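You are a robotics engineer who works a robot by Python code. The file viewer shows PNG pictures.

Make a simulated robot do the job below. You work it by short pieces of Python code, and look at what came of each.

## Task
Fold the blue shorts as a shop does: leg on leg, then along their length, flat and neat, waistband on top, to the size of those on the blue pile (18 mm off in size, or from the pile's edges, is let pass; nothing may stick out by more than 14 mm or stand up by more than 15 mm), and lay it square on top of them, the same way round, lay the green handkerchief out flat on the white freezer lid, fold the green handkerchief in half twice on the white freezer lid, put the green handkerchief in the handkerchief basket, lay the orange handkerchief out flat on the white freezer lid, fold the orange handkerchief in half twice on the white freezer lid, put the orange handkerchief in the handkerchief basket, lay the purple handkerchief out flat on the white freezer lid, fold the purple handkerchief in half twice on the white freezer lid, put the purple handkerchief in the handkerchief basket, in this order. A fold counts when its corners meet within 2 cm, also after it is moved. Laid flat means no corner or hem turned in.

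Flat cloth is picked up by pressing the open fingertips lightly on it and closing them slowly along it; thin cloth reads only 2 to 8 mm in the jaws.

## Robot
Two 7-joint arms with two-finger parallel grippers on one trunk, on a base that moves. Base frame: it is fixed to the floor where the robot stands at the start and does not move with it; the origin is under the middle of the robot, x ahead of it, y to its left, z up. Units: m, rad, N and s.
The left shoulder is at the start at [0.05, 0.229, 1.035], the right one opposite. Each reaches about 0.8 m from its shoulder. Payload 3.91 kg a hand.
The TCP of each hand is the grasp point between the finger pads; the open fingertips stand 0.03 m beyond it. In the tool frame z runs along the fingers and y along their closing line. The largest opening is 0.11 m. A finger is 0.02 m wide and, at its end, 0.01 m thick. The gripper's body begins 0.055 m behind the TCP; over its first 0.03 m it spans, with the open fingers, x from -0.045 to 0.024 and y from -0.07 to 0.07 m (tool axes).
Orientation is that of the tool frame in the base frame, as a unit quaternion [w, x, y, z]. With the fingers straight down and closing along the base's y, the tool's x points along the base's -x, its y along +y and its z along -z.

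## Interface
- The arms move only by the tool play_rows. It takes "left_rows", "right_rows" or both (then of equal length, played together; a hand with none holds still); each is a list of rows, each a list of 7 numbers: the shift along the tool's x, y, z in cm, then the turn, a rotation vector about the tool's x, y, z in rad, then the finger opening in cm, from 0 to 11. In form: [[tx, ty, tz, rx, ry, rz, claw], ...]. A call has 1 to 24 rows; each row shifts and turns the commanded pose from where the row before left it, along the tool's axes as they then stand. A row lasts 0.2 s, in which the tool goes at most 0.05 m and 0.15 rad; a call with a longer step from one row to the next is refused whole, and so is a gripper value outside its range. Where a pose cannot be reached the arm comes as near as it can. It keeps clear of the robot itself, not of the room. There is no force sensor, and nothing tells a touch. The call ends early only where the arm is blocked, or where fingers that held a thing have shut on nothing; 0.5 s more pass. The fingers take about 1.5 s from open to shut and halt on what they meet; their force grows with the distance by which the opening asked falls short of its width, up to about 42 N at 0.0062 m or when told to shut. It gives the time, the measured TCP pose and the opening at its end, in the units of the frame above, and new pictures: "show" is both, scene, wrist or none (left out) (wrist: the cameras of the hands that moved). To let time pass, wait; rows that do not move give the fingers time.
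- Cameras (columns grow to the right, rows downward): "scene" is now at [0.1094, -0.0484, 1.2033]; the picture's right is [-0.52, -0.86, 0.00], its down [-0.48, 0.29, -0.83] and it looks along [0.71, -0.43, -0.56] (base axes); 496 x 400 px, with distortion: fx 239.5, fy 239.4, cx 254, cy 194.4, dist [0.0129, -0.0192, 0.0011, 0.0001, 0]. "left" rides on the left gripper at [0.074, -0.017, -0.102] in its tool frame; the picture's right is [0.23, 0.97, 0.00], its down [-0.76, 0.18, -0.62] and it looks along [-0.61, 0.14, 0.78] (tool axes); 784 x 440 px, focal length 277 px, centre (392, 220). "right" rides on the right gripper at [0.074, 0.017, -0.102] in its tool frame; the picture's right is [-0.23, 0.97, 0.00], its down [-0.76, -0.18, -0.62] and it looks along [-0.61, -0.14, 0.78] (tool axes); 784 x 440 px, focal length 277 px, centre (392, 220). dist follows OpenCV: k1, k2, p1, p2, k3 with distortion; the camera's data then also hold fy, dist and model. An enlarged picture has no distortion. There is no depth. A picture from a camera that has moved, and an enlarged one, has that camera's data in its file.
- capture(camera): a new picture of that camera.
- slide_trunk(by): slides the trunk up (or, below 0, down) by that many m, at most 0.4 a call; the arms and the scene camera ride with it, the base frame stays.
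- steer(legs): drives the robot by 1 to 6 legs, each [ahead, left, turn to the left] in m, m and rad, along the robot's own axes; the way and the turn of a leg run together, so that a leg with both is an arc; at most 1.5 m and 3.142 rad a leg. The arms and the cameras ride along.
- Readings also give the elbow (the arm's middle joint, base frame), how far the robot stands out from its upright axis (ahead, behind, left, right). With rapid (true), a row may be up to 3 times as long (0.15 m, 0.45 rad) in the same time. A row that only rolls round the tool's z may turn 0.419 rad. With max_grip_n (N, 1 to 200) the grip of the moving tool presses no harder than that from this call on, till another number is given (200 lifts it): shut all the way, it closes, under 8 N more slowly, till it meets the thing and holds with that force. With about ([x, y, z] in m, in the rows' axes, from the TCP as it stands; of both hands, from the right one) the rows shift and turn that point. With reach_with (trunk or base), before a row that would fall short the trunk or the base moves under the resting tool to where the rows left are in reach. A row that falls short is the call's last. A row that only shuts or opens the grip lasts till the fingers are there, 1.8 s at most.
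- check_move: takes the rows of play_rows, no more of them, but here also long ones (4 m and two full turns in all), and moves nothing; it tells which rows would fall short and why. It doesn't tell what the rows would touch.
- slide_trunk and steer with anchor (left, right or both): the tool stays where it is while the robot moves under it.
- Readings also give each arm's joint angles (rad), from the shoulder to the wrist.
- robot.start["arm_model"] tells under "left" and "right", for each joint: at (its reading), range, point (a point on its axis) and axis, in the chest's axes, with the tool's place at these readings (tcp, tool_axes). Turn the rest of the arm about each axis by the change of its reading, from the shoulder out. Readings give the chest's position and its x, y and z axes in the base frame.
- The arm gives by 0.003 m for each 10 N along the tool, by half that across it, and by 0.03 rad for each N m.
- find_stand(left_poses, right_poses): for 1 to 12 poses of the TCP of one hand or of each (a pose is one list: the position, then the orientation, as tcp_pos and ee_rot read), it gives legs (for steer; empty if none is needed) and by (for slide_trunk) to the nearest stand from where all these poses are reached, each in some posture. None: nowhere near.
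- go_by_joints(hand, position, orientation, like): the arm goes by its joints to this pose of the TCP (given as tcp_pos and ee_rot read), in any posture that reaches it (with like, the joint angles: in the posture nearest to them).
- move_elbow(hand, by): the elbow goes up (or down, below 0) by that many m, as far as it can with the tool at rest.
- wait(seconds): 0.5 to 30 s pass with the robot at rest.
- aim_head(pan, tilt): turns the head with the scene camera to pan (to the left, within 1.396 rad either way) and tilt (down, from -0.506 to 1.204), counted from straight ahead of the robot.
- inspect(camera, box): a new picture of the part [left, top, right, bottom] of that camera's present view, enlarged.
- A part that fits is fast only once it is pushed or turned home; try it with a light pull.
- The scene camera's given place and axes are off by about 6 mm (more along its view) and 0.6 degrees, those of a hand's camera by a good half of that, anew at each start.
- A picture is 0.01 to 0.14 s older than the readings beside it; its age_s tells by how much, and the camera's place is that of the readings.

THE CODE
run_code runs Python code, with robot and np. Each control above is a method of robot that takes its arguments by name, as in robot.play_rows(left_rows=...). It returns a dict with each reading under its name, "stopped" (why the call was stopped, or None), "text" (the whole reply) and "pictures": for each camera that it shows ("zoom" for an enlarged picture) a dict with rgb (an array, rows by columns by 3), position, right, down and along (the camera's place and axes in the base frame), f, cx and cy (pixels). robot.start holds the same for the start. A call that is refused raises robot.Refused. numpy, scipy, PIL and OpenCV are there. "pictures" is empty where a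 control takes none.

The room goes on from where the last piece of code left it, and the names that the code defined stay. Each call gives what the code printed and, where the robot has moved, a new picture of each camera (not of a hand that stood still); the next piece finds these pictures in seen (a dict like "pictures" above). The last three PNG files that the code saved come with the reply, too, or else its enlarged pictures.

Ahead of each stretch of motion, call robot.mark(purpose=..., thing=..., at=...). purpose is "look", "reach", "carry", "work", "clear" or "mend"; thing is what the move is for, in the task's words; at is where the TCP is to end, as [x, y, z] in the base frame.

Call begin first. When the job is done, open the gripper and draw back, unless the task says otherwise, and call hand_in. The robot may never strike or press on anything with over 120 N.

Request:
begin()

```text
The code runs in /workdir/runs/start0.
clock: 0.0
left_tcp_pos: [0.4104, -0.0498, 1.1015]
left_ee_rot: [-0.002, 0.003, 1.0, 0.0]
left_finger_gap: 0.1099
left_joint angles: [2.307, 0.024, -1.751, 1.216, -0.826, 1.696, -1.976]
left_elbow: [0.282, 0.2171, 1.2412]
right_tcp_pos: [0.3228, -0.3601, 1.1838]
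right_ee_rot: [-0.004, -0.001, 1.0, 0.001]
right_finger_gap: 0.1099
right_joint angles: [0.08, 2.414, 0.358, 1.592, -0.665, 1.873, -2.85]
right_elbow: [0.0499, -0.4302, 1.2709]
trunk travel left (down, up): [-0.255, 0.248]
robot x, y, heading: [0.0002, 0.0008, 0.002]
stands out: [0.46, 0.3, 0.3, 0.5]
chest position: [0.0, -0.0001, 1.0346]
chest axes: [[1.0, 0.0, 0.0], [0.0, 1.0, 0.0], [0.0, 0.0, 1.0]]
head pan, tilt: [-0.545, 0.592]
at 0 s; pictures: scene, right, left
```

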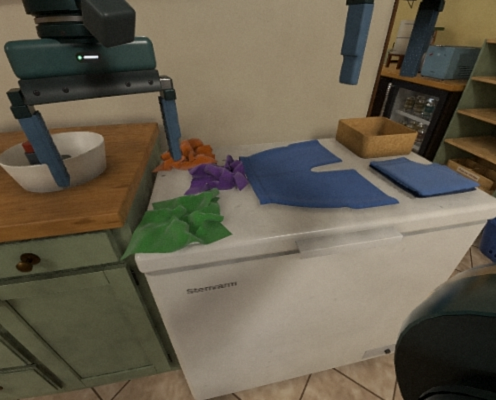

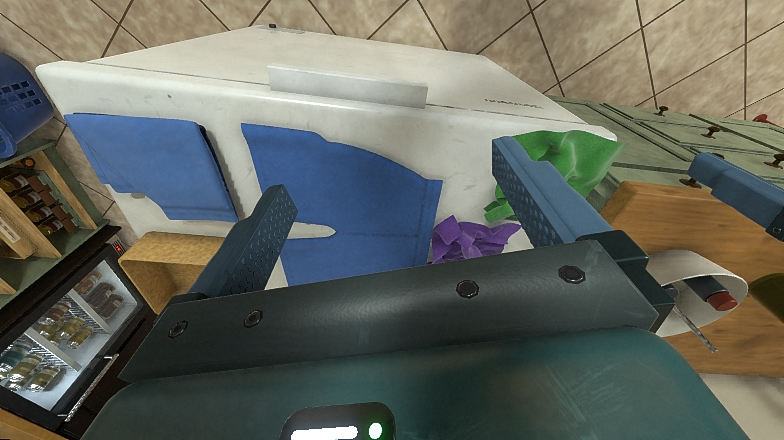

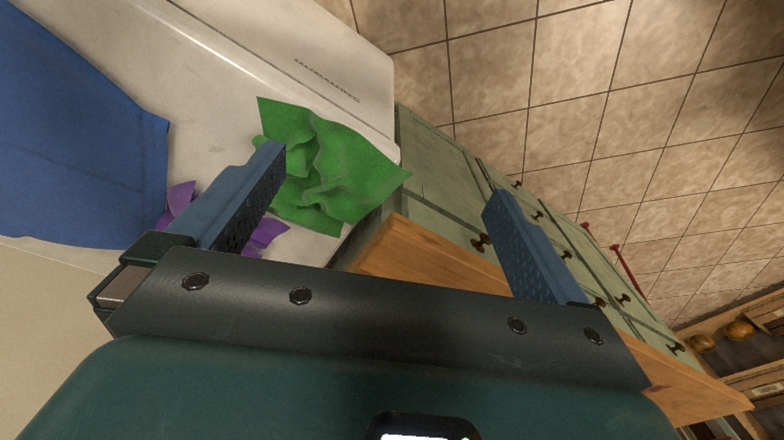

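```python
print(robot.start.keys())
for k,v in robot.start['pictures'].items():
    print(k,{a:(b if a!='rgb' else b.shape) for a,b in v.items()})
print(robot.start['arm_model'])
r=robot.inspect(camera='scene',box=[110,110,310,270])
from PIL import Image
Image.fromarray(r['pictures']['zoom']['rgb']).save('a.png')
print({a:(b if a!='rgb' else b.shape) for a,b in r['pictures']['zoom'].items()})
r=robot.inspect(camera='scene',box=[230,100,496,250])
Image.fromarray(r['pictures']['zoom']['rgb']).save('b.png')
```

```text
dict_keys(['stopped', 'text', 'clock', 'left_tcp_pos', 'left_ee_rot', 'left_finger_gap', 'left_joint angles', 'left_elbow', 'right_tcp_pos', 'right_ee_rot', 'right_finger_gap', 'right_joint angles', 'right_elbow', 'trunk travel left (down, up)', 'robot x, y, heading', 'stands out', 'chest position', 'chest axes', 'head pan, tilt', 'pictures', 'arm_model'])
scene {'position': array([ 0.1094, -0.0484,  1.2033]), 'right': array([-0.5173, -0.8558,  0.    ]), 'down': array([-0.4771,  0.2884, -0.8302]), 'along': array([ 0.7104, -0.4295, -0.5575]), 'f': 239.5, 'cx': 254.0, 'cy': 194.4, 'fy': 239.4, 'dist': array([ 0.0129, -0.0192,  0.0011,  0.0001,  0.    ]), 'model': 'radial', 'age_s': 0.113, 'rgb': (400, 496, 3)}
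right {'position': array([ 0.2501, -0.3434,  1.2863]), 'right': array([0.2254, 0.9742, 0.001 ]), 'down': array([ 0.7666, -0.1779,  0.617 ]), 'along': array([ 0.6013, -0.1384, -0.787 ]), 'f': 277.4, 'cx': 392.0, 'cy': 220.0, 'age_s': 0.101, 'rgb': (440, 784, 3)}
left {'position': array([ 0.337 , -0.066 ,  1.2038]), 'right': array([-0.2204,  0.9754,  0.0016]), 'down': array([0.7652, 0.1719, 0.6205]), 'along': array([ 0.6049,  0.138 , -0.7842]), 'f': 277.4, 'cx': 392.0, 'cy': 220.0, 'age_s': 0.111, 'rgb': (440, 784, 3)}
{'left': {'at': [2.3082, 0.02478, -1.74987, 1.21632, -0.82606, 1.69716, -1.97659], 'range': [[-1.15192, 2.96706], [-0.40143, 2.56563], [-2.56563, 2.56563], [0.03491, 2.51327], [-2.86234, 2.86234], [-2.00713, 2.00713], [-3.00197, 3.00197]], 'point': [[0.05, 0.1646, 0.0], [0.05, 0.229, 0.0], [0.1188, 0.2313, 0.0625], [0.2822, 0.217, 0.206], [0.3322, 0.1366, 0.2315], [0.4109, -0.0499, 0.257], [0.4108, -0.0499, 0.202]], 'axis': [[0.0, -1.0, 0.0], [-0.6723, 0.0, 0.7403], [-0.74, -0.0248, -0.6721], [0.6583, 0.178, -0.7314], [-0.3861, 0.914, -0.125], [0.9213, 0.3888, -0.0027], [0.0029, 0.0001, 1.0]], 'slides': [False, False, False, False, False, False, False], 'tcp': [0.4104, -0.0499, 0.067], 'tool_axes': [[-1.0, 0.0064, 0.0029], [0.0064, 1.0, -0.0001], [-0.0029, -0.0001, -1.0]]}, 'right': {'at': [0.08011, 2.41362, 0.35797, 1.59209, -0.66532, 1.87221, -2.85082], 'range': [[-1.15192, 2.96706], [-0.40143, 2.56563], [-2.56563, 2.56563], [0.03491, 2.51327], [-2.86234, 2.86234], [-2.00713, 2.00713], [-3.00197, 3.00197]], 'point': [[0.05, -0.1646, 0.0], [0.05, -0.229, 0.0], [0.0444, -0.2909, 0.0692], [0.0498, -0.43, 0.2368], [0.1369, -0.4168, 0.2798], [0.3238, -0.3605, 0.3392], [0.3234, -0.3604, 0.2842]], 'axis': [[0.0, -1.0, 0.0], [-0.9968, 0.0, -0.08], [-0.0597, -0.6654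, 0.7441], [-0.3991, 0.6992, 0.5932], [0.916, 0.2757, 0.2913], [-0.2892, 0.9573, 0.0034], [-0.0065, 0.0016, -1.0]], 'slides': [False, False, False, False, False, False, False], 'tcp': [0.3226, -0.3602, 0.1492], 'tool_axes': [[-1.0, -0.0026, 0.0065], [-0.0026, 1.0, 0.0016], [-0.0065, 0.0016, -1.0]]}}
{'position': array([ 0.1094, -0.0484,  1.2033]), 'right': array([-0.5173, -0.8558,  0.    ]), 'down': array([-0.4771,  0.2884, -0.8302]), 'along': array([ 0.7104, -0.4295, -0.5575]), 'f': 590.5, 'cx': 356.2, 'cy': 208.1, 'age_s': 0.113, 'rgb': (394, 496, 3)}
at 0 s; pictures: a.png, b.png
```

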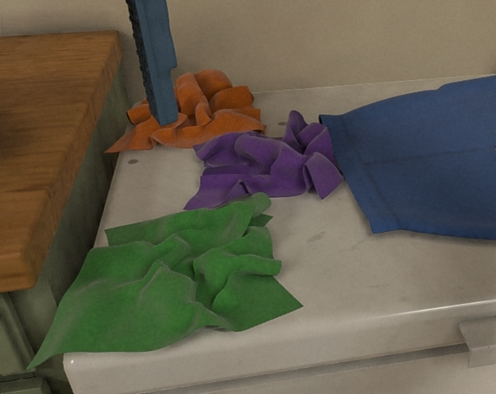

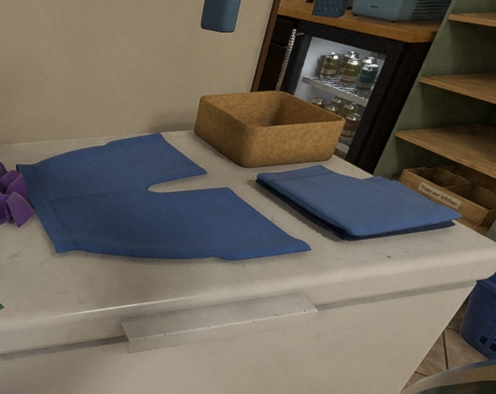

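```python
import cv2
from PIL import Image, ImageDraw
from scipy.spatial.transform import Rotation as Rot
np.set_printoptions(precision=4,suppress=True,linewidth=150)
def Kof(p):
    return np.array([[p['f'],0,p['cx']],[0,p.get('fy',p['f']),p['cy']],[0,0,1.]])
def ray(p,u,v):
    if 'dist' in p and p['dist'] is not None:
        n=cv2.undistortPoints(np.array([[[u,v]]],float),Kof(p),np.array(p['dist'],float))[0,0]
    else:
        n=[(u-p['cx'])/p['f'],(v-p['cy'])/p['f']]
    d=np.array(p['along'])+n[0]*np.array(p['right'])+n[1]*np.array(p['down'])
    return np.array(p['position']),d/np.linalg.norm(d)
def onz(p,u,v,z):
    o,d=ray(p,u,v); return o+d*(z-o[2])/d[2]
def proj(p,X):
    X=np.atleast_2d(np.array(X,float))-p['position']
    c=np.stack([X@p['right'],X@p['down'],X@p['along']],-1)
    x=c[:,0]/c[:,2];y=c[:,1]/c[:,2]
    bad=c[:,2]<0.01
    if 'dist' in p and p['dist'] is not None:
        k1,k2,p1,p2,k3=p['dist']; r2=x*x+y*y
        bad|=r2>2.5
        f=1+k1*r2+k2*r2*r2+k3*r2**3
        x,y=x*f+2*p1*x*y+p2*(r2+2*x*x),y*f+p1*(r2+2*y*y)+2*p2*x*y
    out=np.stack([x*p['f']+p['cx'],y*p.get('fy',p['f'])+p['cy']],-1)
    out[bad]=-1000
    return out
def tri(*obs):
    A=np.zeros((3,3));b=np.zeros(3);rs=[]
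    for p,u,v in obs:
        o,d=ray(p,u,v);M=np.eye(3)-np.outer(d,d);A+=M;b+=M@o;rs.append((o,M))
    X=np.linalg.solve(A,b)
    return X,[round(float(np.linalg.norm(M@(X-o))),4) for o,M in rs]
def top(p,z,xr,yr,s=1000,grid=0.05,name=None):
    # picture up = +x, picture left = +y
    H=int((xr[1]-xr[0])*s);W=int((yr[1]-yr[0])*s)
    xs=xr[1]-(np.arange(H))/s; ys=yr[1]-(np.arange(W))/s
    X,Y=np.meshgrid(xs,ys,indexing='ij')
    uv=proj(p,np.stack([X.ravel(),Y.ravel(),np.full(X.size,z)],-1)).astype(np.float32)
    im=cv2.remap(p['rgb'],uv[:,0].reshape(H,W),uv[:,1].reshape(H,W),cv2.INTER_CUBIC)
    if grid:
        im=im.copy();ov=im.copy()
        for x in np.arange(np.ceil(xr[0]/grid)*grid,xr[1],grid):
            r=int(round((xr[1]-x)*s));cv2.line(ov,(0,r),(W,r),(255,255,0),1)
        for y in np.arange(np.ceil(yr[0]/grid)*grid,yr[1],grid):
            c=int(round((yr[1]-y)*s));cv2.line(ov,(c,0),(c,H),(255,255,0),1)
        im=cv2.addWeighted(im,0.75,ov,0.25,0)
        for x in np.arange(np.ceil(xr[0]/grid)*grid,xr[1],grid):
            r=int(round((xr[1]-x)*s));cv2.putText(im,'%.2f'%x,(2,r-2),0,0.38,(255,255,0),1)
        for y in np.arange(np.ceil(yr[0]/grid)*grid,yr[1],grid):
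            c=int(round((yr[1]-y)*s));cv2.putText(im,'%.2f'%y,(c+2,11),0,0.38,(255,255,0),1)
    if name: Image.fromarray(im).save(name)
    return im
def zoom(cam,box,name=None):
    p=robot.inspect(camera=cam,box=box)['pictures']['zoom']
    if name: Image.fromarray(p['rgb']).save(name)
    return p
P0=robot.start['pictures']
S,R,L=P0['scene'],P0['right'],P0['left']
print('hem corner',tri((S,399,203),(R,241,124)))
print('waist corner',tri((S,260,204),(R,442,181),(L,169,122)))
print('green corner',tri((S,231,234),(L,257,97)))
print('green corner2',tri((S,120,260),(L,412,173),(R,625,143)))
print('crotch',tri((S,310,170),(R,335,232)))
print('pile corner',tri((S,477,184),(R,64,115)))
z1=zoom('right',[40,80,300,260],'a.png')
z2=zoom('right',[220,100,520,290],'b.png')
z3=zoom('scene',[350,130,496,230],'c.png')
```

```text
hem corner (array([ 0.3403, -0.6083,  0.8514]), [0.0027, 0.0027])
waist corner (array([ 0.5164, -0.3127,  0.8503]), [0.0015, 0.0004, 0.0016])
green corner (array([ 0.4643, -0.2057,  0.8417]), [0.0012, 0.0012])
green corner2 (array([0.5337, 0.0125, 0.8198]), [0.0012, 0.0019, 0.0018])
crotch (array([ 0.5885, -0.5428,  0.8485]), [0.0002, 0.0002])
pile corner (array([ 0.268 , -0.8404,  0.8712]), [0.0002, 0.0002])
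at 0 s; pictures: a.png, b.png, c.png
```

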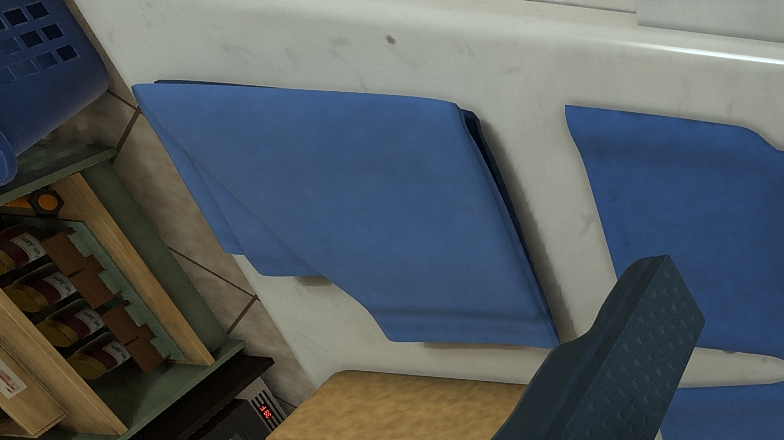

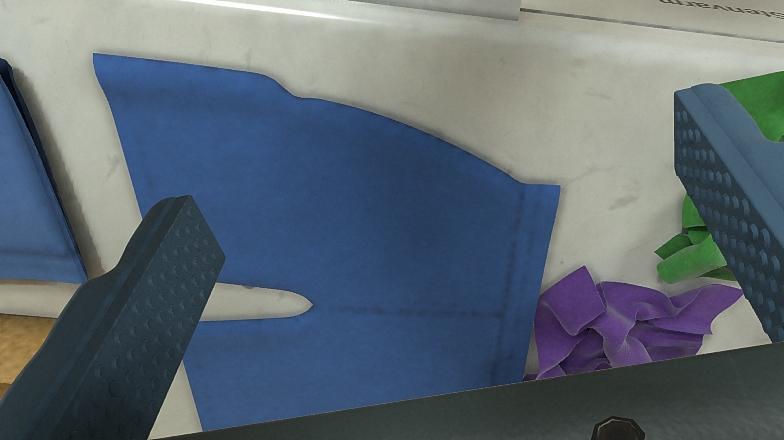

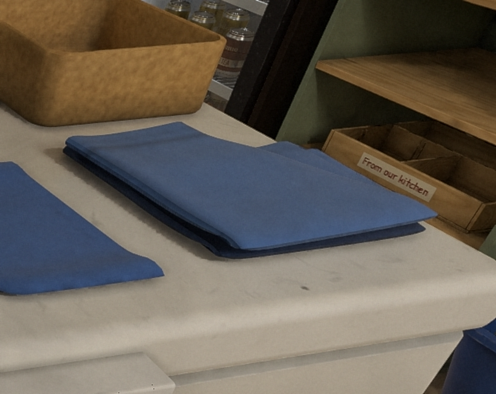

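```python
top(S,0.846,(0.1,1.0),(-1.1,0.15),s=900,name='a.png');
top(R,0.846,(0.1,1.0),(-1.1,0.15),s=900,name='b.png');
```

```text
at 0 s; pictures: a.png, b.png
```

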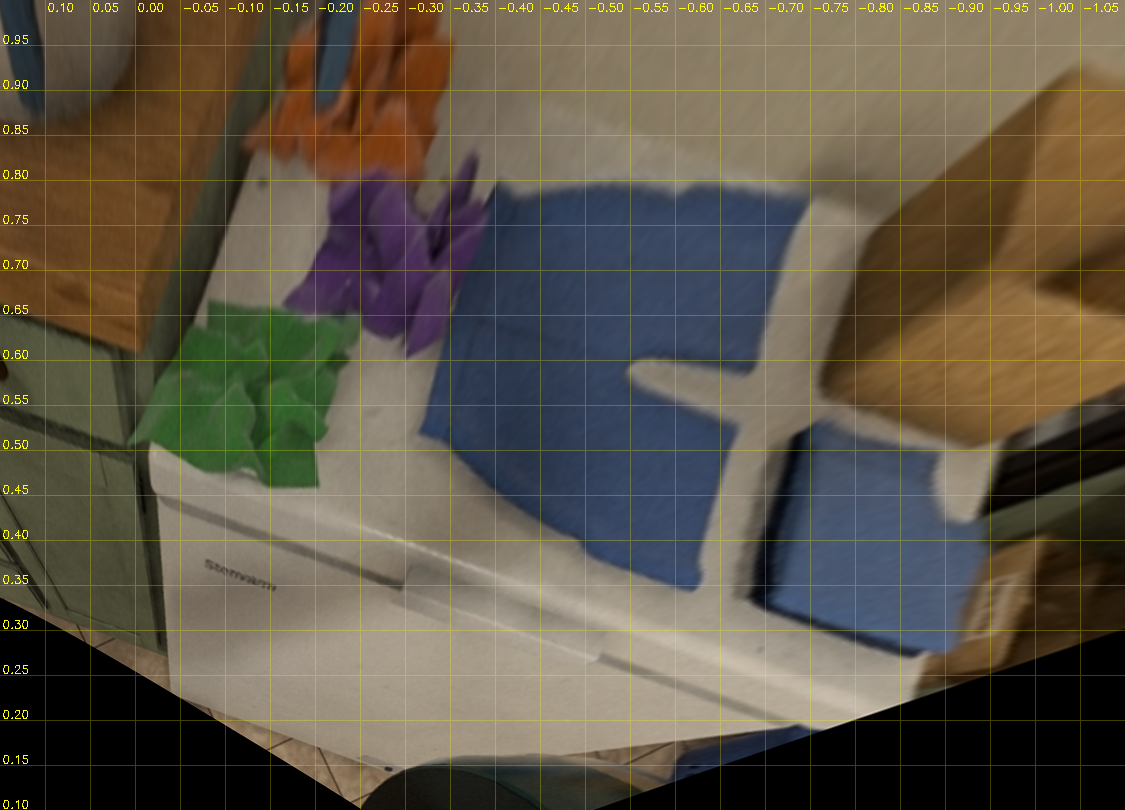

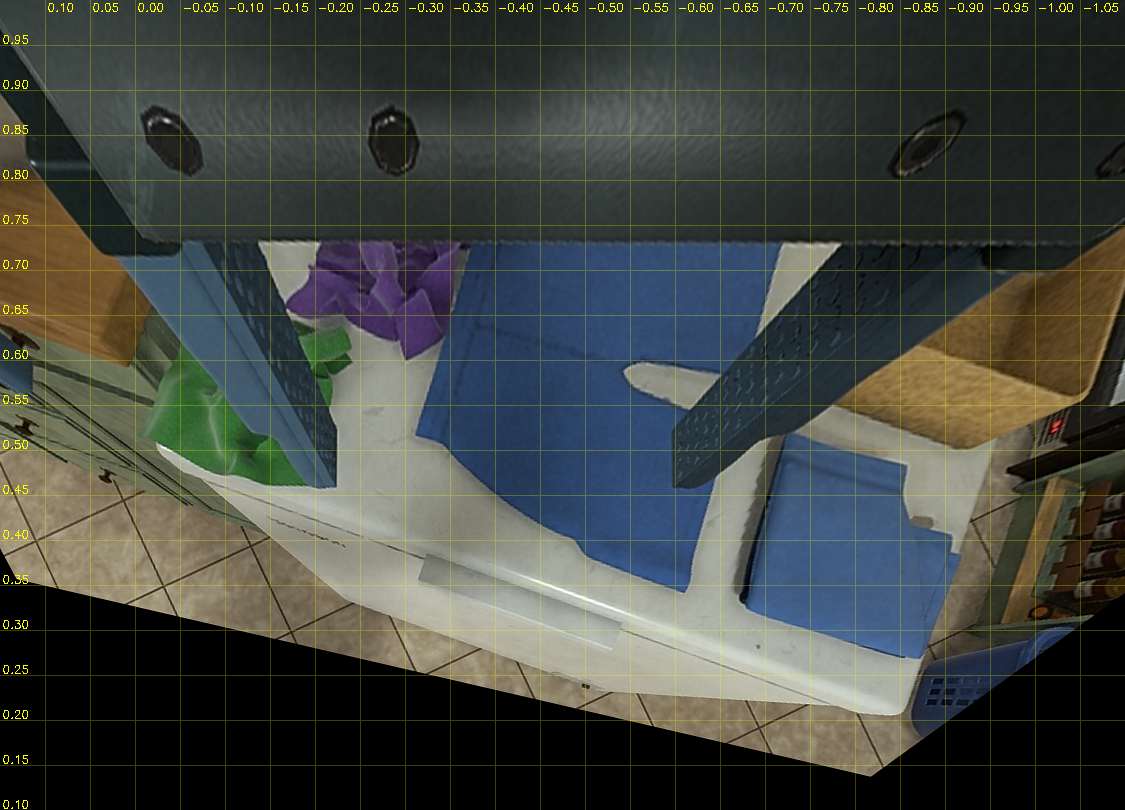

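```python
TH=-0.336
def setframe(th):
    global TH,RW
    TH=th; RW=Rot.from_euler('z',th).as_matrix()
setframe(TH)
def W(p): return RW@np.array(p,float)      # freezer frame -> base
def F(p): return RW.T@np.array(p,float)    # base -> freezer frame
def fp(p):
    q=dict(p)
    for k in ('position','right','down','along'): q[k]=F(p[k])
    return q
S,R,L=fp(P0['scene']),fp(P0['right']),fp(P0['left'])
top(R,0.848,(0.42,1.06),(-0.8,0.2),s=1200,name='a.png');
top(S,0.848,(0.42,1.06),(-0.8,0.2),s=1200,name='b.png');
top(fp(z1),0.868,(0.48,0.8),(-0.8,-0.44),s=2500,grid=0.02,name='c.png');
AM=robot.start['arm_model']
def fk(hand,q):
    m=AM[hand];Rm=np.eye(3);t=np.zeros(3);pts=[];axs=[]
    for i in range(7):
        a=np.array(m['axis'][i]);a=a/np.linalg.norm(a);p=np.array(m['point'][i])
        pts.append(Rm@p+t);axs.append(Rm@a)
        Ri=Rot.from_rotvec(a*(q[i]-m['at'][i])).as_matrix()
        t=Rm@(p-Ri@p)+t;Rm=Rm@Ri
    return Rm@np.array(m['tcp'])+t,Rm@np.array(m['tool_axes']).T,np.array(pts),np.array(axs)
for h in ('left','right'):
    p,Rm,pts,axs=fk(h,np.zeros(7));print(h,p,'\n',Rm,'\n',pts,'\n',axs)
```

```text
left [ 0.0499  0.229  -0.8   ] 
 [[-1.  0. -0.]
 [-0.  1. -0.]
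 [ 0. -0. -1.]] 
 [[ 0.05    0.1646  0.    ]
 [ 0.05    0.229   0.    ]
 [ 0.05    0.229  -0.093 ]
 [ 0.07    0.2289 -0.31  ]
 [ 0.0499  0.229  -0.406 ]
 [ 0.0499  0.229  -0.61  ]
 [ 0.0499  0.229  -0.665 ]] 
 [[ 0.     -1.      0.    ]
 [ 1.      0.     -0.0001]
 [ 0.0001 -0.      1.    ]
 [ 0.0001 -1.     -0.    ]
 [ 0.      0.      1.    ]
 [-0.0001 -1.      0.    ]
 [ 0.      0.      1.    ]]
right [ 0.0501 -0.229  -0.8   ] 
 [[-1.  0.  0.]
 [ 0.  1.  0.]
 [-0.  0. -1.]] 
 [[ 0.05   -0.1646  0.    ]
 [ 0.05   -0.229   0.    ]
 [ 0.05   -0.229  -0.093 ]
 [ 0.07   -0.229  -0.31  ]
 [ 0.05   -0.229  -0.4059]
 [ 0.05   -0.229  -0.6099]
 [ 0.05   -0.229  -0.6649]] 
 [[ 0.     -1.      0.    ]
 [-1.      0.      0.    ]
 [-0.      0.0001 -1.    ]
 [ 0.     -1.     -0.    ]
 [ 0.0001  0.     -1.    ]
 [-0.     -1.     -0.0001]
 [ 0.      0.     -1.    ]]
at 0 s; pictures: a.png, b.png, c.png
```

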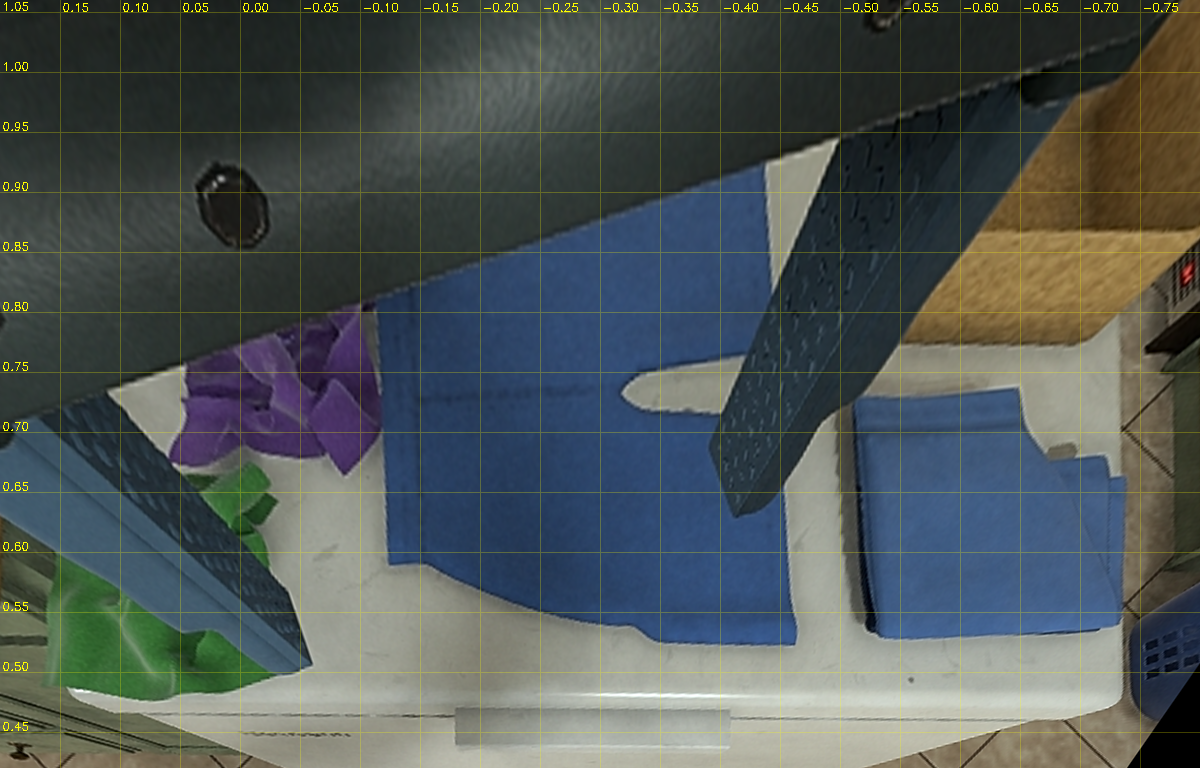

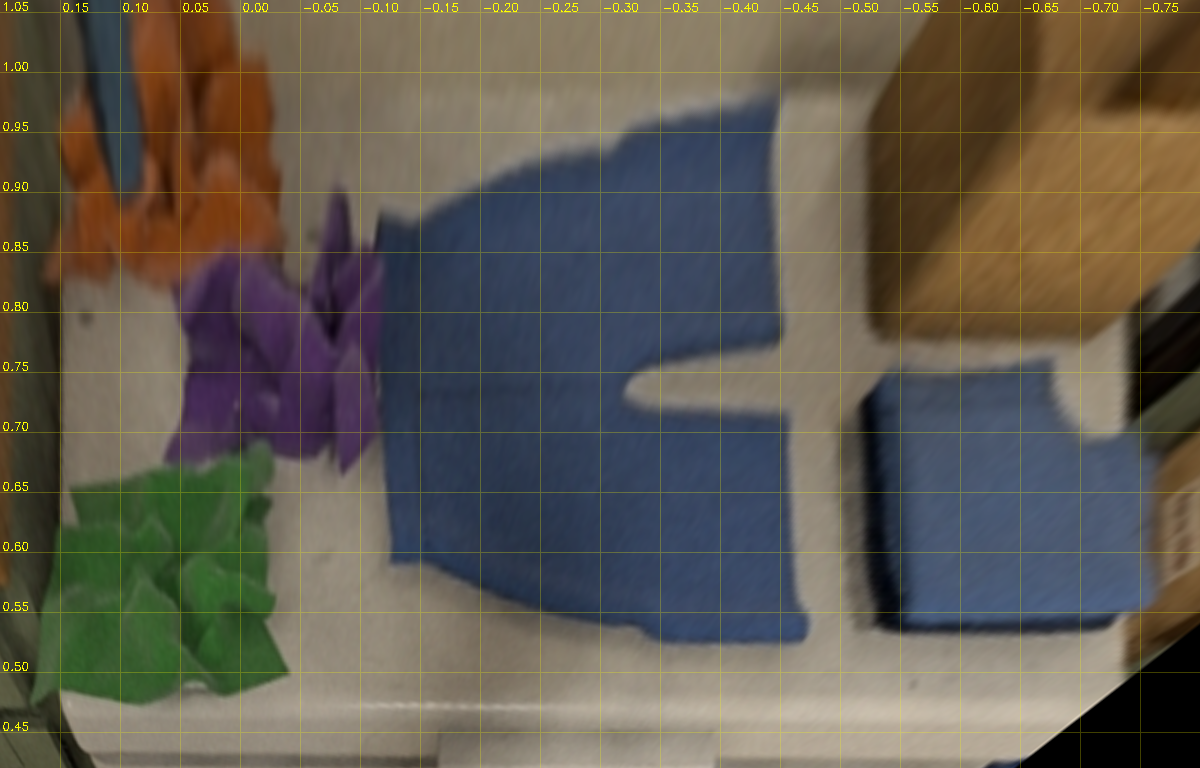

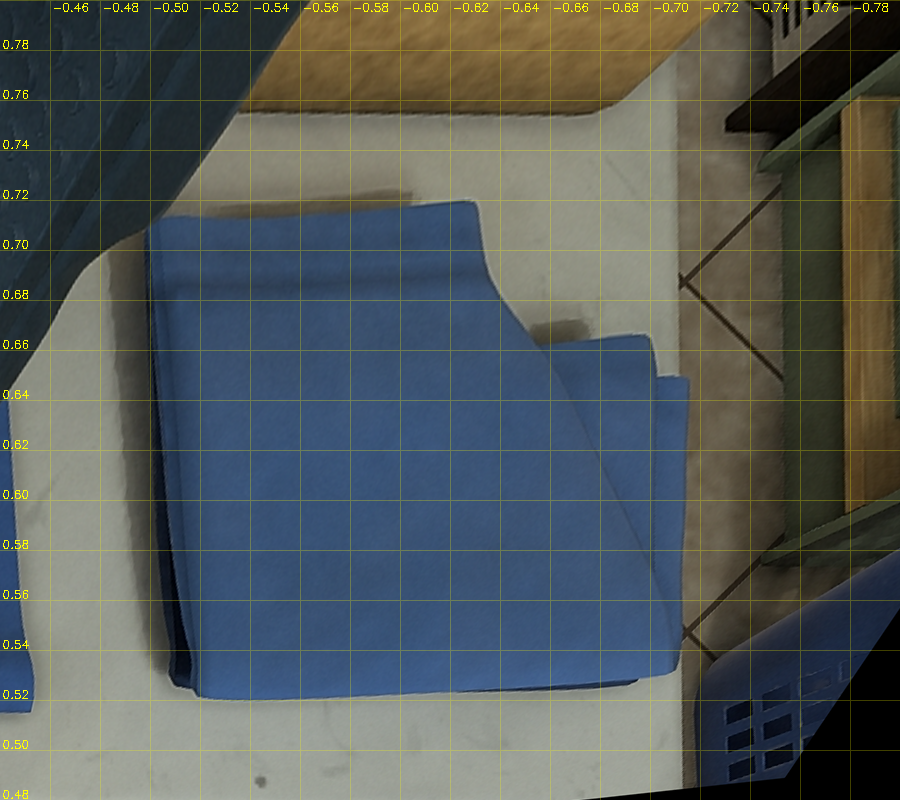

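```python
robot.mark(purpose='look',thing='white freezer',at=[0.32,-0.36,1.18])
r=robot.aim_head(pan=-0.336,tilt=1.2)
print(r['text'])
pb=r['pictures']['scene']
top(fp(pb),0.0,(-0.2,0.9),(-0.7,0.7),s=700,grid=0.1,name='a.png');
```

```text
clock: 1.4
left_tcp_pos: [0.4104, -0.0498, 1.1015]
left_ee_rot: [-0.002, 0.003, 1.0, 0.0]
left_finger_gap: 0.1099
left_joint angles: [2.307, 0.024, -1.751, 1.216, -0.826, 1.696, -1.976]
left_elbow: [0.282, 0.2171, 1.2412]
right_tcp_pos: [0.3228, -0.3601, 1.1838]
right_ee_rot: [-0.004, -0.001, 1.0, 0.001]
right_finger_gap: 0.1099
right_joint angles: [0.08, 2.414, 0.358, 1.592, -0.665, 1.873, -2.85]
right_elbow: [0.0499, -0.4302, 1.2709]
trunk travel left (down, up): [-0.255, 0.248]
robot x, y, heading: [0.0002, 0.0008, 0.002]
stands out: [0.46, 0.3, 0.3, 0.5]
chest position: [0.0, -0.0001, 1.0346]
chest axes: [[1.0, 0.0, 0.0], [0.0, 1.0, 0.0], [0.0, 0.0, 1.0]]
head pan, tilt: [-0.335, 1.199]
at 1 s; pictures: scene, a.png
```

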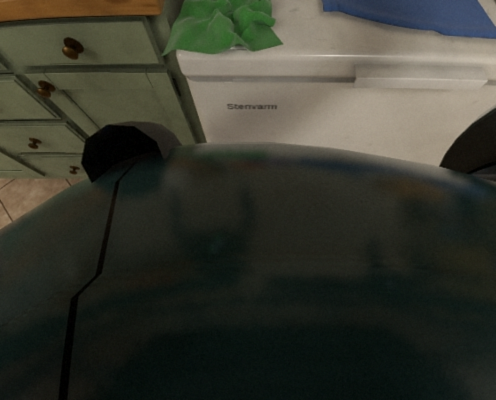

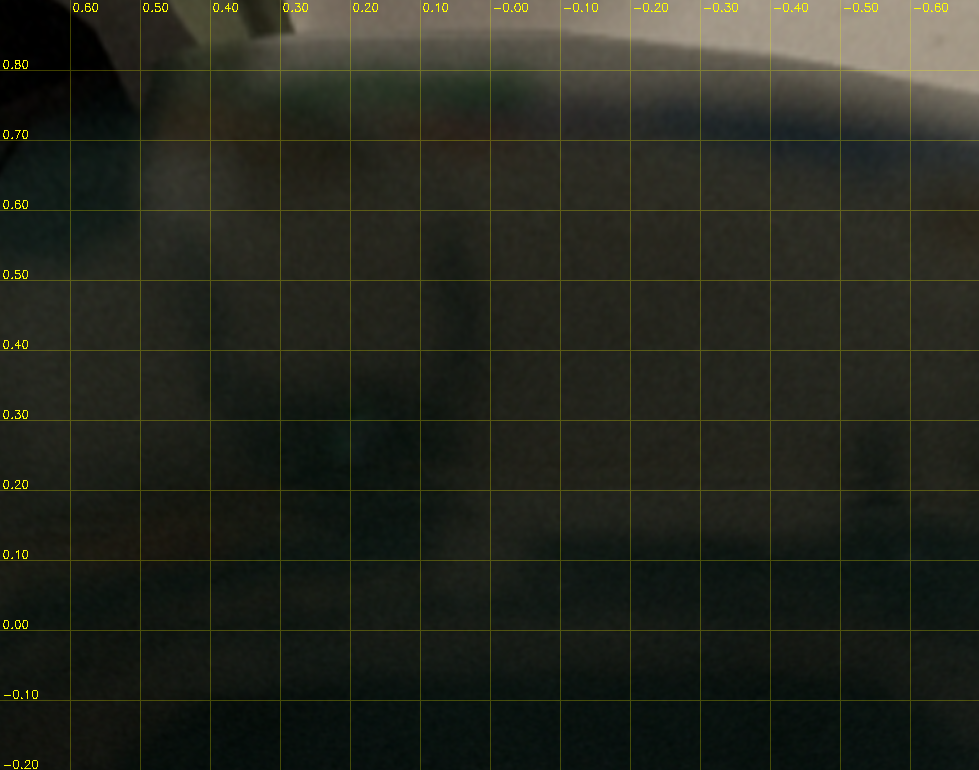

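```python
from scipy.interpolate import PchipInterpolator, CubicSpline
from scipy.spatial.transform import Slerp, RotationSpline
last=r
def q2R(q): return Rot.from_quat([q[1],q[2],q[3],q[0]]).as_matrix()
def R2q(M):
    q=Rot.from_matrix(M).as_quat(); return [q[3],q[0],q[1],q[2]]
def meas(h,r=None):
    r=r or last
    return F(r[h+'_tcp_pos']),RW.T@q2R(r[h+'_ee_rot']),r[h+'_finger_gap']
def ori(yaw=0,tilt=0,roll=0):
    # degrees, freezer frame. yaw=0: fingers down, closing along v, camera on the far (+u) side.
    # tilt>0: fingertips lean toward the camera's side (about the closing line); roll: lean about tool x
    R0=np.array([[1,0,0],[0,-1,0],[0,0,-1.]])
    return Rot.from_euler('z',yaw,degrees=True).as_matrix()@R0@Rot.from_euler('y',tilt,degrees=True).as_matrix()@Rot.from_euler('x',roll,degrees=True).as_matrix()
CMD={h:[*meas(h)[:2],11.0] for h in ('left','right')}
def sync(h):
    p,M,g=meas(h);CMD[h]=[p,M,CMD[h][2]]
def torows(h,poses):
    p,M,g=CMD[h];rows=[]
    for (p2,M2,g2) in poses:
        rows.append([*(M.T@(np.array(p2)-p)*100),*Rot.from_matrix(M.T@M2).as_rotvec(),float(np.clip(g2,0,11))])
        p,M=np.array(p2),M2
    return [[float(x) for x in a] for a in rows]
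def plan(ways,v=0.04,w=0.135,n=None,ease=True):
    # ways: {hand:[(pos,R,gap_cm),...]} same count for both hands; smooth path through them
    hs=list(ways);K=len(ways[hs[0]]);full={}
    for h in hs:
        a=[tuple(CMD[h])]
        for (p,M,g) in ways[h]:
            a.append((a[-1][0] if p is None else np.array(p,float),a[-1][1] if M is None else M,a[-1][2] if g is None else g))
        full[h]=a
    d=[max(1e-3,max(max(np.linalg.norm(full[h][i+1][0]-full[h][i][0])/v,Rot.from_matrix(full[h][i][1].T@full[h][i+1][1]).magnitude()/w) for h in hs)) for i in range(K)]
    t=np.r_[0,np.cumsum(d)]
    N=n or max(1,int(np.ceil(t[-1])))
    while True:
        s=np.arange(1,N+1)/N
        if ease and N>=5: s=0.72*s+0.28*(3*s**2-2*s**3)
        ts=np.clip(s*t[-1],0,t[-1]);out={}
        for h in hs:
            Pp=PchipInterpolator(t,np.array([a[0] for a in full[h]]))(ts)
            Ms=Slerp(t,Rot.from_matrix(np.array([a[1] for a in full[h]])))(ts).as_matrix()
            G=np.interp(ts,t,[a[2] for a in full[h]])
            out[h]=list(zip(Pp,Ms,G))
        ok=True
        for h in hs:
            a=np.array(torows(h,out[h]))
            if np.linalg.norm(a[:,:3],axis=1).max()>4.95 or np.linalg.norm(a[:,3:6],axis=1).max()>0.149: ok=False
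        if ok: return out
        N+=1
def check(pl):
    N=len(next(iter(pl.values())));idx=np.unique(np.round(np.linspace(0,N-1,min(N,24))).astype(int))
    r=robot.check_move(**{h+'_rows':torows(h,[pl[h][i] for i in idx]) for h in pl})
    print('rows',N,r['text']);return r
def status(hs=('left','right')):
    for h in hs:
        p,M,g=meas(h)
        print(h,'pos',p,'err mm',np.round((p-CMD[h][0])*1000,1),'rot err',round(Rot.from_matrix(M.T@CMD[h][1]).magnitude(),3),'gap',g,'q',last[h+'_joint angles'],'elb',F(last[h+'_elbow']))
    b=last['robot x, y, heading'];print('base',F([b[0],b[1],0])[:2],round(b[2]-TH,3),'chest z',last['chest position'][2],'out',last['stands out'],'t',last['clock'])
def play(pl,quiet=False,**kw):
    global last
    N=len(next(iter(pl.values())));nc=int(np.ceil(N/24));ed=np.round(np.linspace(0,N,nc+1)).astype(int)
    for a,b in zip(ed[:-1],ed[1:]):
        last=robot.play_rows(**{h+'_rows':torows(h,pl[h][a:b]) for h in pl},**kw)
        for h in pl: CMD[h]=[np.array(pl[h][b-1][0]),pl[h][b-1][1],float(pl[h][b-1][2])]
        if last['stopped'] or 'short' in last['text']:
            print('STOPPED',last['stopped'],last['text'])
            for h in pl: sync(h)
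            return False
    if not quiet: status(list(pl))
    return True
def go(left=None,right=None,v=0.04,w=0.135,n=None,ease=True,quiet=False,**kw):
    ways={h:x for h,x in (('left',left),('right',right)) if x}
    return play(plan(ways,v,w,n,ease),quiet=quiet,**kw)
def mark(purpose,thing,at): robot.mark(purpose=purpose,thing=thing,at=[float(x) for x in W(at)])
def cap(cam): return fp(robot.capture(camera=cam)['pictures'][cam])
def zf(cam,box,name=None): return fp(zoom(cam,[int(b) for b in box],name))
def save(p,name): Image.fromarray(p['rgb']).save(name)
for uv in [(197,399),(395,352),(300,379)]: print('foot',onz(S,*uv,0.0),onz(S,*uv,0.03))
hd=np.degrees(-TH)
print(ori(0,30)[:,2], CMD['left'][1], ori(hd+180))
pl=plan({'left':[(F([0.43,0.08,1.11]),ori(hd+270),7),(F([0.44,0.20,1.12]),ori(hd+355),4)],
         'right':[(F([0.38,-0.32,1.15]),ori(hd+90),7),(F([0.44,-0.26,1.12]),ori(hd+5),4)]},w=0.145,ease=False)
check(pl);
```

```text
foot [0.4953 0.1423 0.    ] [0.4859 0.1385 0.03  ]
foot [ 0.4816 -0.7422  0.    ] [ 0.4725 -0.7239  0.03  ]
foot [ 0.475  -0.2817  0.    ] [ 0.4661 -0.2749  0.03  ]
[ 0.5    0.    -0.866] [[-0.946  -0.324  -0.0038]
 [-0.324   0.946  -0.0013]
 [ 0.004  -0.     -1.    ]] [[-0.9441 -0.3297  0.    ]
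 [-0.3297  0.9441  0.    ]
 [ 0.      0.     -1.    ]]
rows 22 every row is in reach
at 1 s; pictures: scene
```

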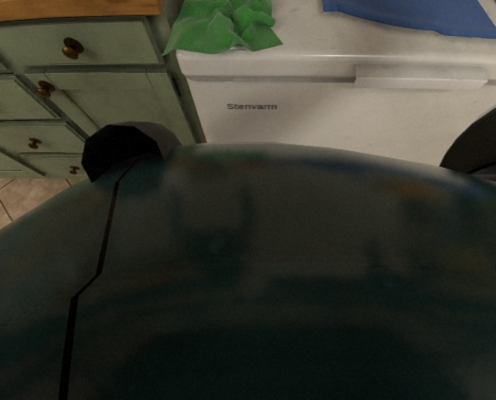

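```python
mark('reach','blue shorts',F([0.44,-0.26,1.12]))
play(pl)
```

```text
left pos [0.3495 0.3339 1.1202] err mm [0.1 0.  0.2] rot err 0.007 gap 0.04 q [2.59, 0.555, -2.204, 1.477, -0.764, 1.686, 0.606] elb [0.0668 0.4245 1.26  ]
right pos [ 0.5011 -0.1001  1.1203] err mm [-0.   0.3  0.3] rot err 0.004 gap 0.04 q [-0.489, 2.496, 0.824, 1.475, -0.796, 1.712, 0.471] elb [ 0.3051 -0.3215  1.2548]
base [-0.0001  0.0008] 0.338 chest z 1.0346 out [0.54, 0.3, 0.45, 0.48] t 6.3
at 6 s; pictures: scene, right, left
```

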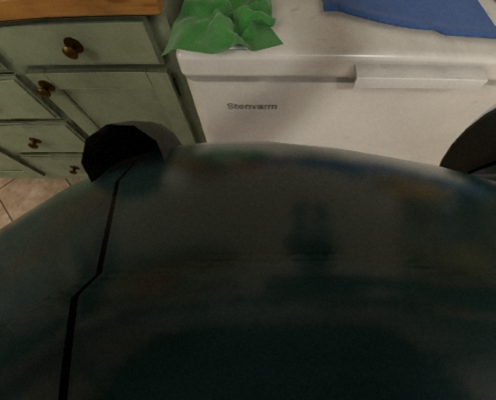

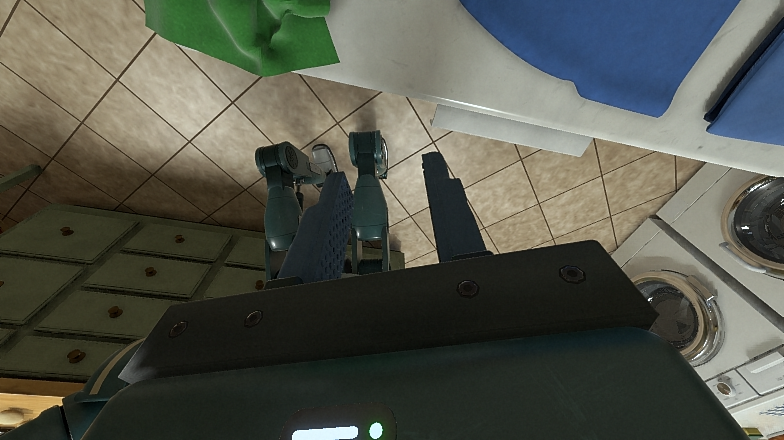

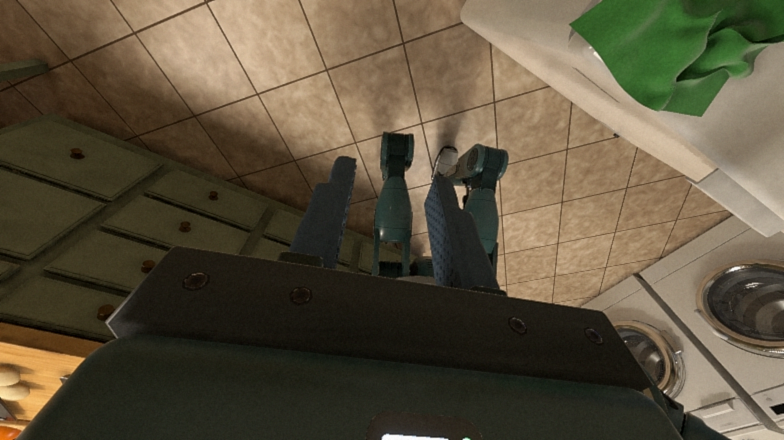

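```python
R1,L1=fp(seen['right']),fp(seen['left'])
za=zoom('right',[220,110,440,290],'a.png');zb=zoom('left',[330,110,550,290],'b.png')
for n,a,b in [('Lknee',(277,156),(398,147)),('Rknee',(366,145),(490,158)),('Ltoe',(322,145),None),('Rtoe',None,(450,147))]:
    if a and b: print(n,tri((seen['right'],*a),(seen['left'],*b)))
    elif a: print(n,onz(seen['right'],*a,0.02))
    else: print(n,onz(seen['left'],*b,0.02))
```

```text
Lknee (array([0.177 , 0.1402, 0.4178]), [0.0081, 0.0081])
Rknee (array([ 0.1827, -0.1462,  0.4302]), [0.0037, 0.0037])
Ltoe [0.0448 0.1162 0.02  ]
Rtoe [ 0.0305 -0.1311  0.02  ]
at 6 s; pictures: a.png, b.png
```

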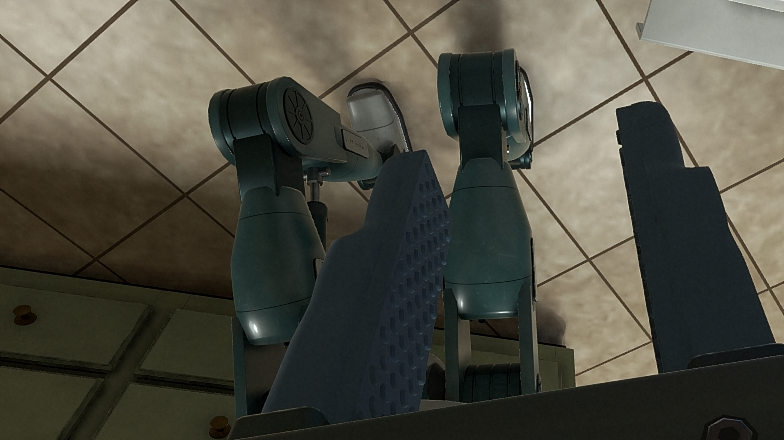

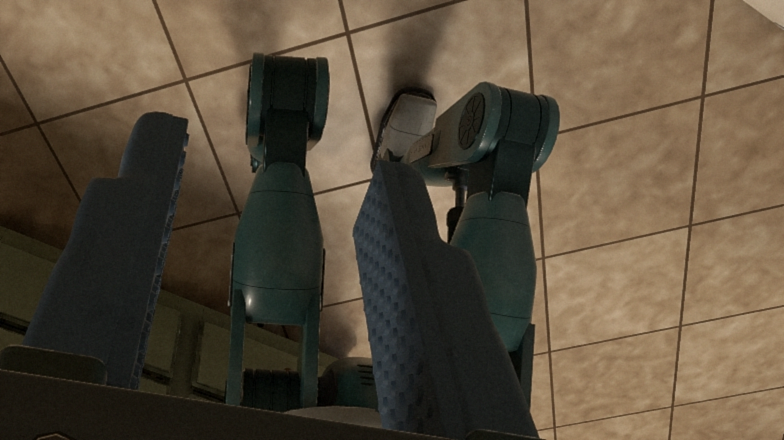

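```python
print('knee front',onz(seen['right'],366,131,0.40),onz(seen['left'],398,133,0.40))
def syncall():
    for h in ('left','right'): sync(h)
mark('reach','blue shorts',meas('right')[0]+[0,0,0.16])
last=robot.slide_trunk(by=0.16);syncall();status()
a=robot.capture(camera='right')['pictures']['right'];b=robot.capture(camera='left')['pictures']['left']
za=zoom('right',[220,110,440,290],'a.png');zb=zoom('left',[330,110,550,290],'b.png')
```

```text
knee front [ 0.2178 -0.1506  0.4   ] [0.2048 0.1457 0.4   ]
left pos [0.35   0.334  1.2789] err mm [0. 0. 0.] rot err 0.0 gap 0.04 q [2.59, 0.555, -2.206, 1.477, -0.764, 1.686, 0.602] elb [0.067  0.4237 1.4189]
right pos [ 0.5014 -0.1004  1.2798] err mm [0. 0. 0.] rot err 0.0 gap 0.04 q [-0.485, 2.498, 0.817, 1.473, -0.791, 1.709, 0.464] elb [ 0.3049 -0.3206  1.415 ]
base [-0.0001  0.0008] 0.338 chest z 1.194 out [0.54, 0.3, 0.45, 0.48] t 8.8
at 9 s; pictures: scene, right, left, a.png, b.png
```

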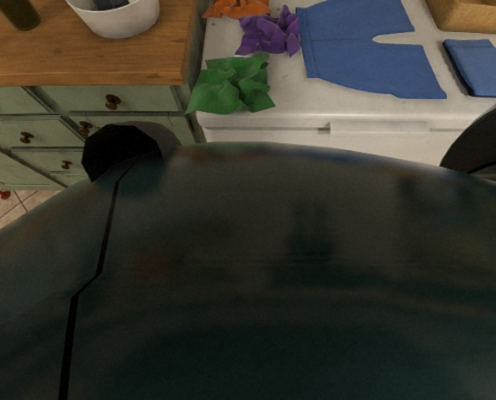

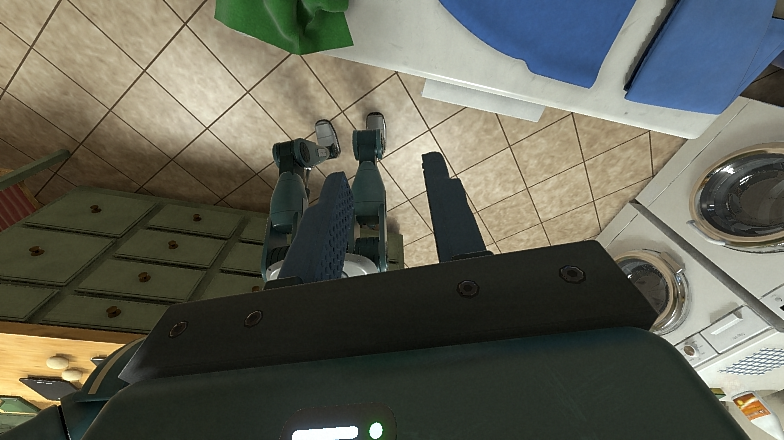

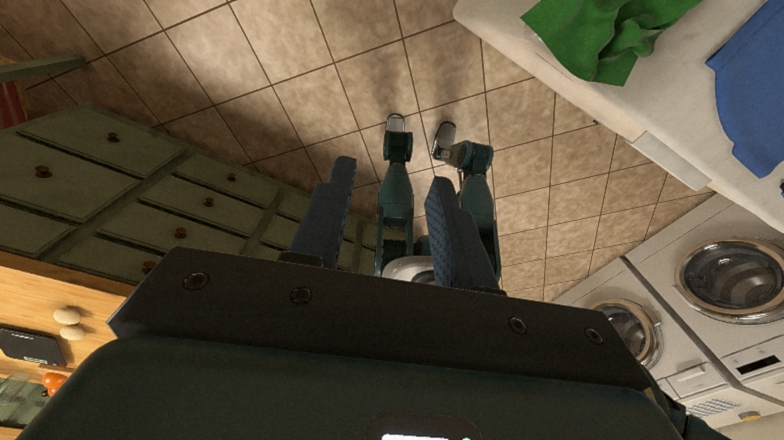

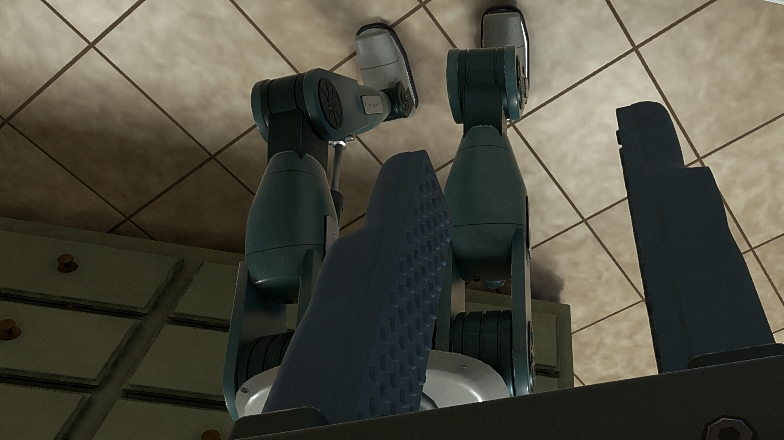

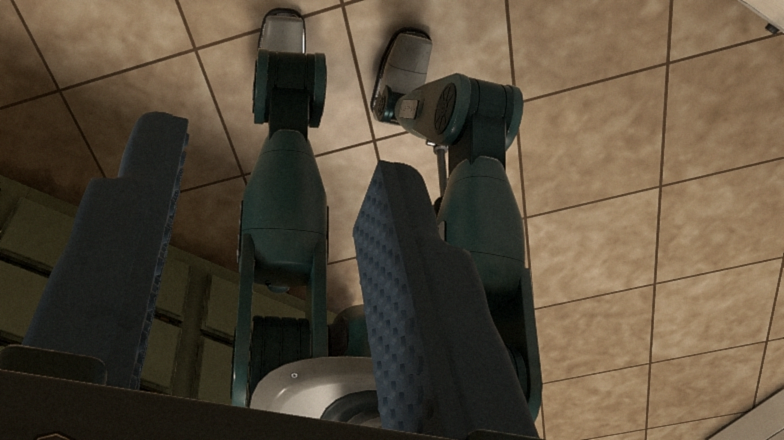

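```python
print('knee front',onz(a,366,131,0.45),onz(b,398,133,0.45))
def basepose():
    b=last['robot x, y, heading'];return F([b[0],b[1],0])[:2],b[2]-TH
def leg_to(u,v,hd):
    p,h=basepose();th=hd-h;d=np.array([u,v])-p
    a=-(h+th/2);c,s=np.cos(a),np.sin(a);k=1 if abs(th)<1e-4 else (th/2)/np.sin(th/2)
    return [float(k*(c*d[0]-s*d[1])),float(k*(s*d[0]+c*d[1])),float(th)]
lg=leg_to(0.21,-0.28,0);print(lg)
mark('reach','blue shorts',[0.65,-0.54,1.28])
last=robot.steer(legs=[lg]);print(last['stopped']);syncall();status()
last=robot.aim_head(pan=0.0,tilt=0.72)
S=fp(last['pictures']['scene']);print(S['position'],S['along'])
top(S,0.848,(0.42,1.06),(-0.8,0.2),s=1200,name='a.png');
```

```text
knee front [ 0.1781 -0.1352  0.45  ] [0.1627 0.1389 0.45  ]
[0.1606123683627999, -0.31364525891807266, -0.338]
stopped in leg 1: the robot was blocked (the scanner: something stands in the base's way); the commanded pose is now the measured one
left pos [ 0.6111 -0.0086  1.2799] err mm [0. 0. 0.] rot err 0.0 gap 0.04 q [2.592, 0.553, -2.204, 1.475, -0.764, 1.688, 0.602] elb [0.3646 0.157  1.4199]
right pos [ 0.6345 -0.468   1.2805] err mm [0. 0. 0.] rot err 0.0 gap 0.04 q [-0.483, 2.499, 0.819, 1.473, -0.791, 1.71, 0.464] elb [ 0.3834 -0.6245  1.415 ]
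base [ 0.1827 -0.2315] 0.053 chest z 1.1939 out [0.54, 0.3, 0.45, 0.48] t 15.7
[ 0.2995 -0.2247  1.351 ] [ 0.7512  0.0373 -0.659 ]
at 17 s; pictures: scene, right, left, a.png
```

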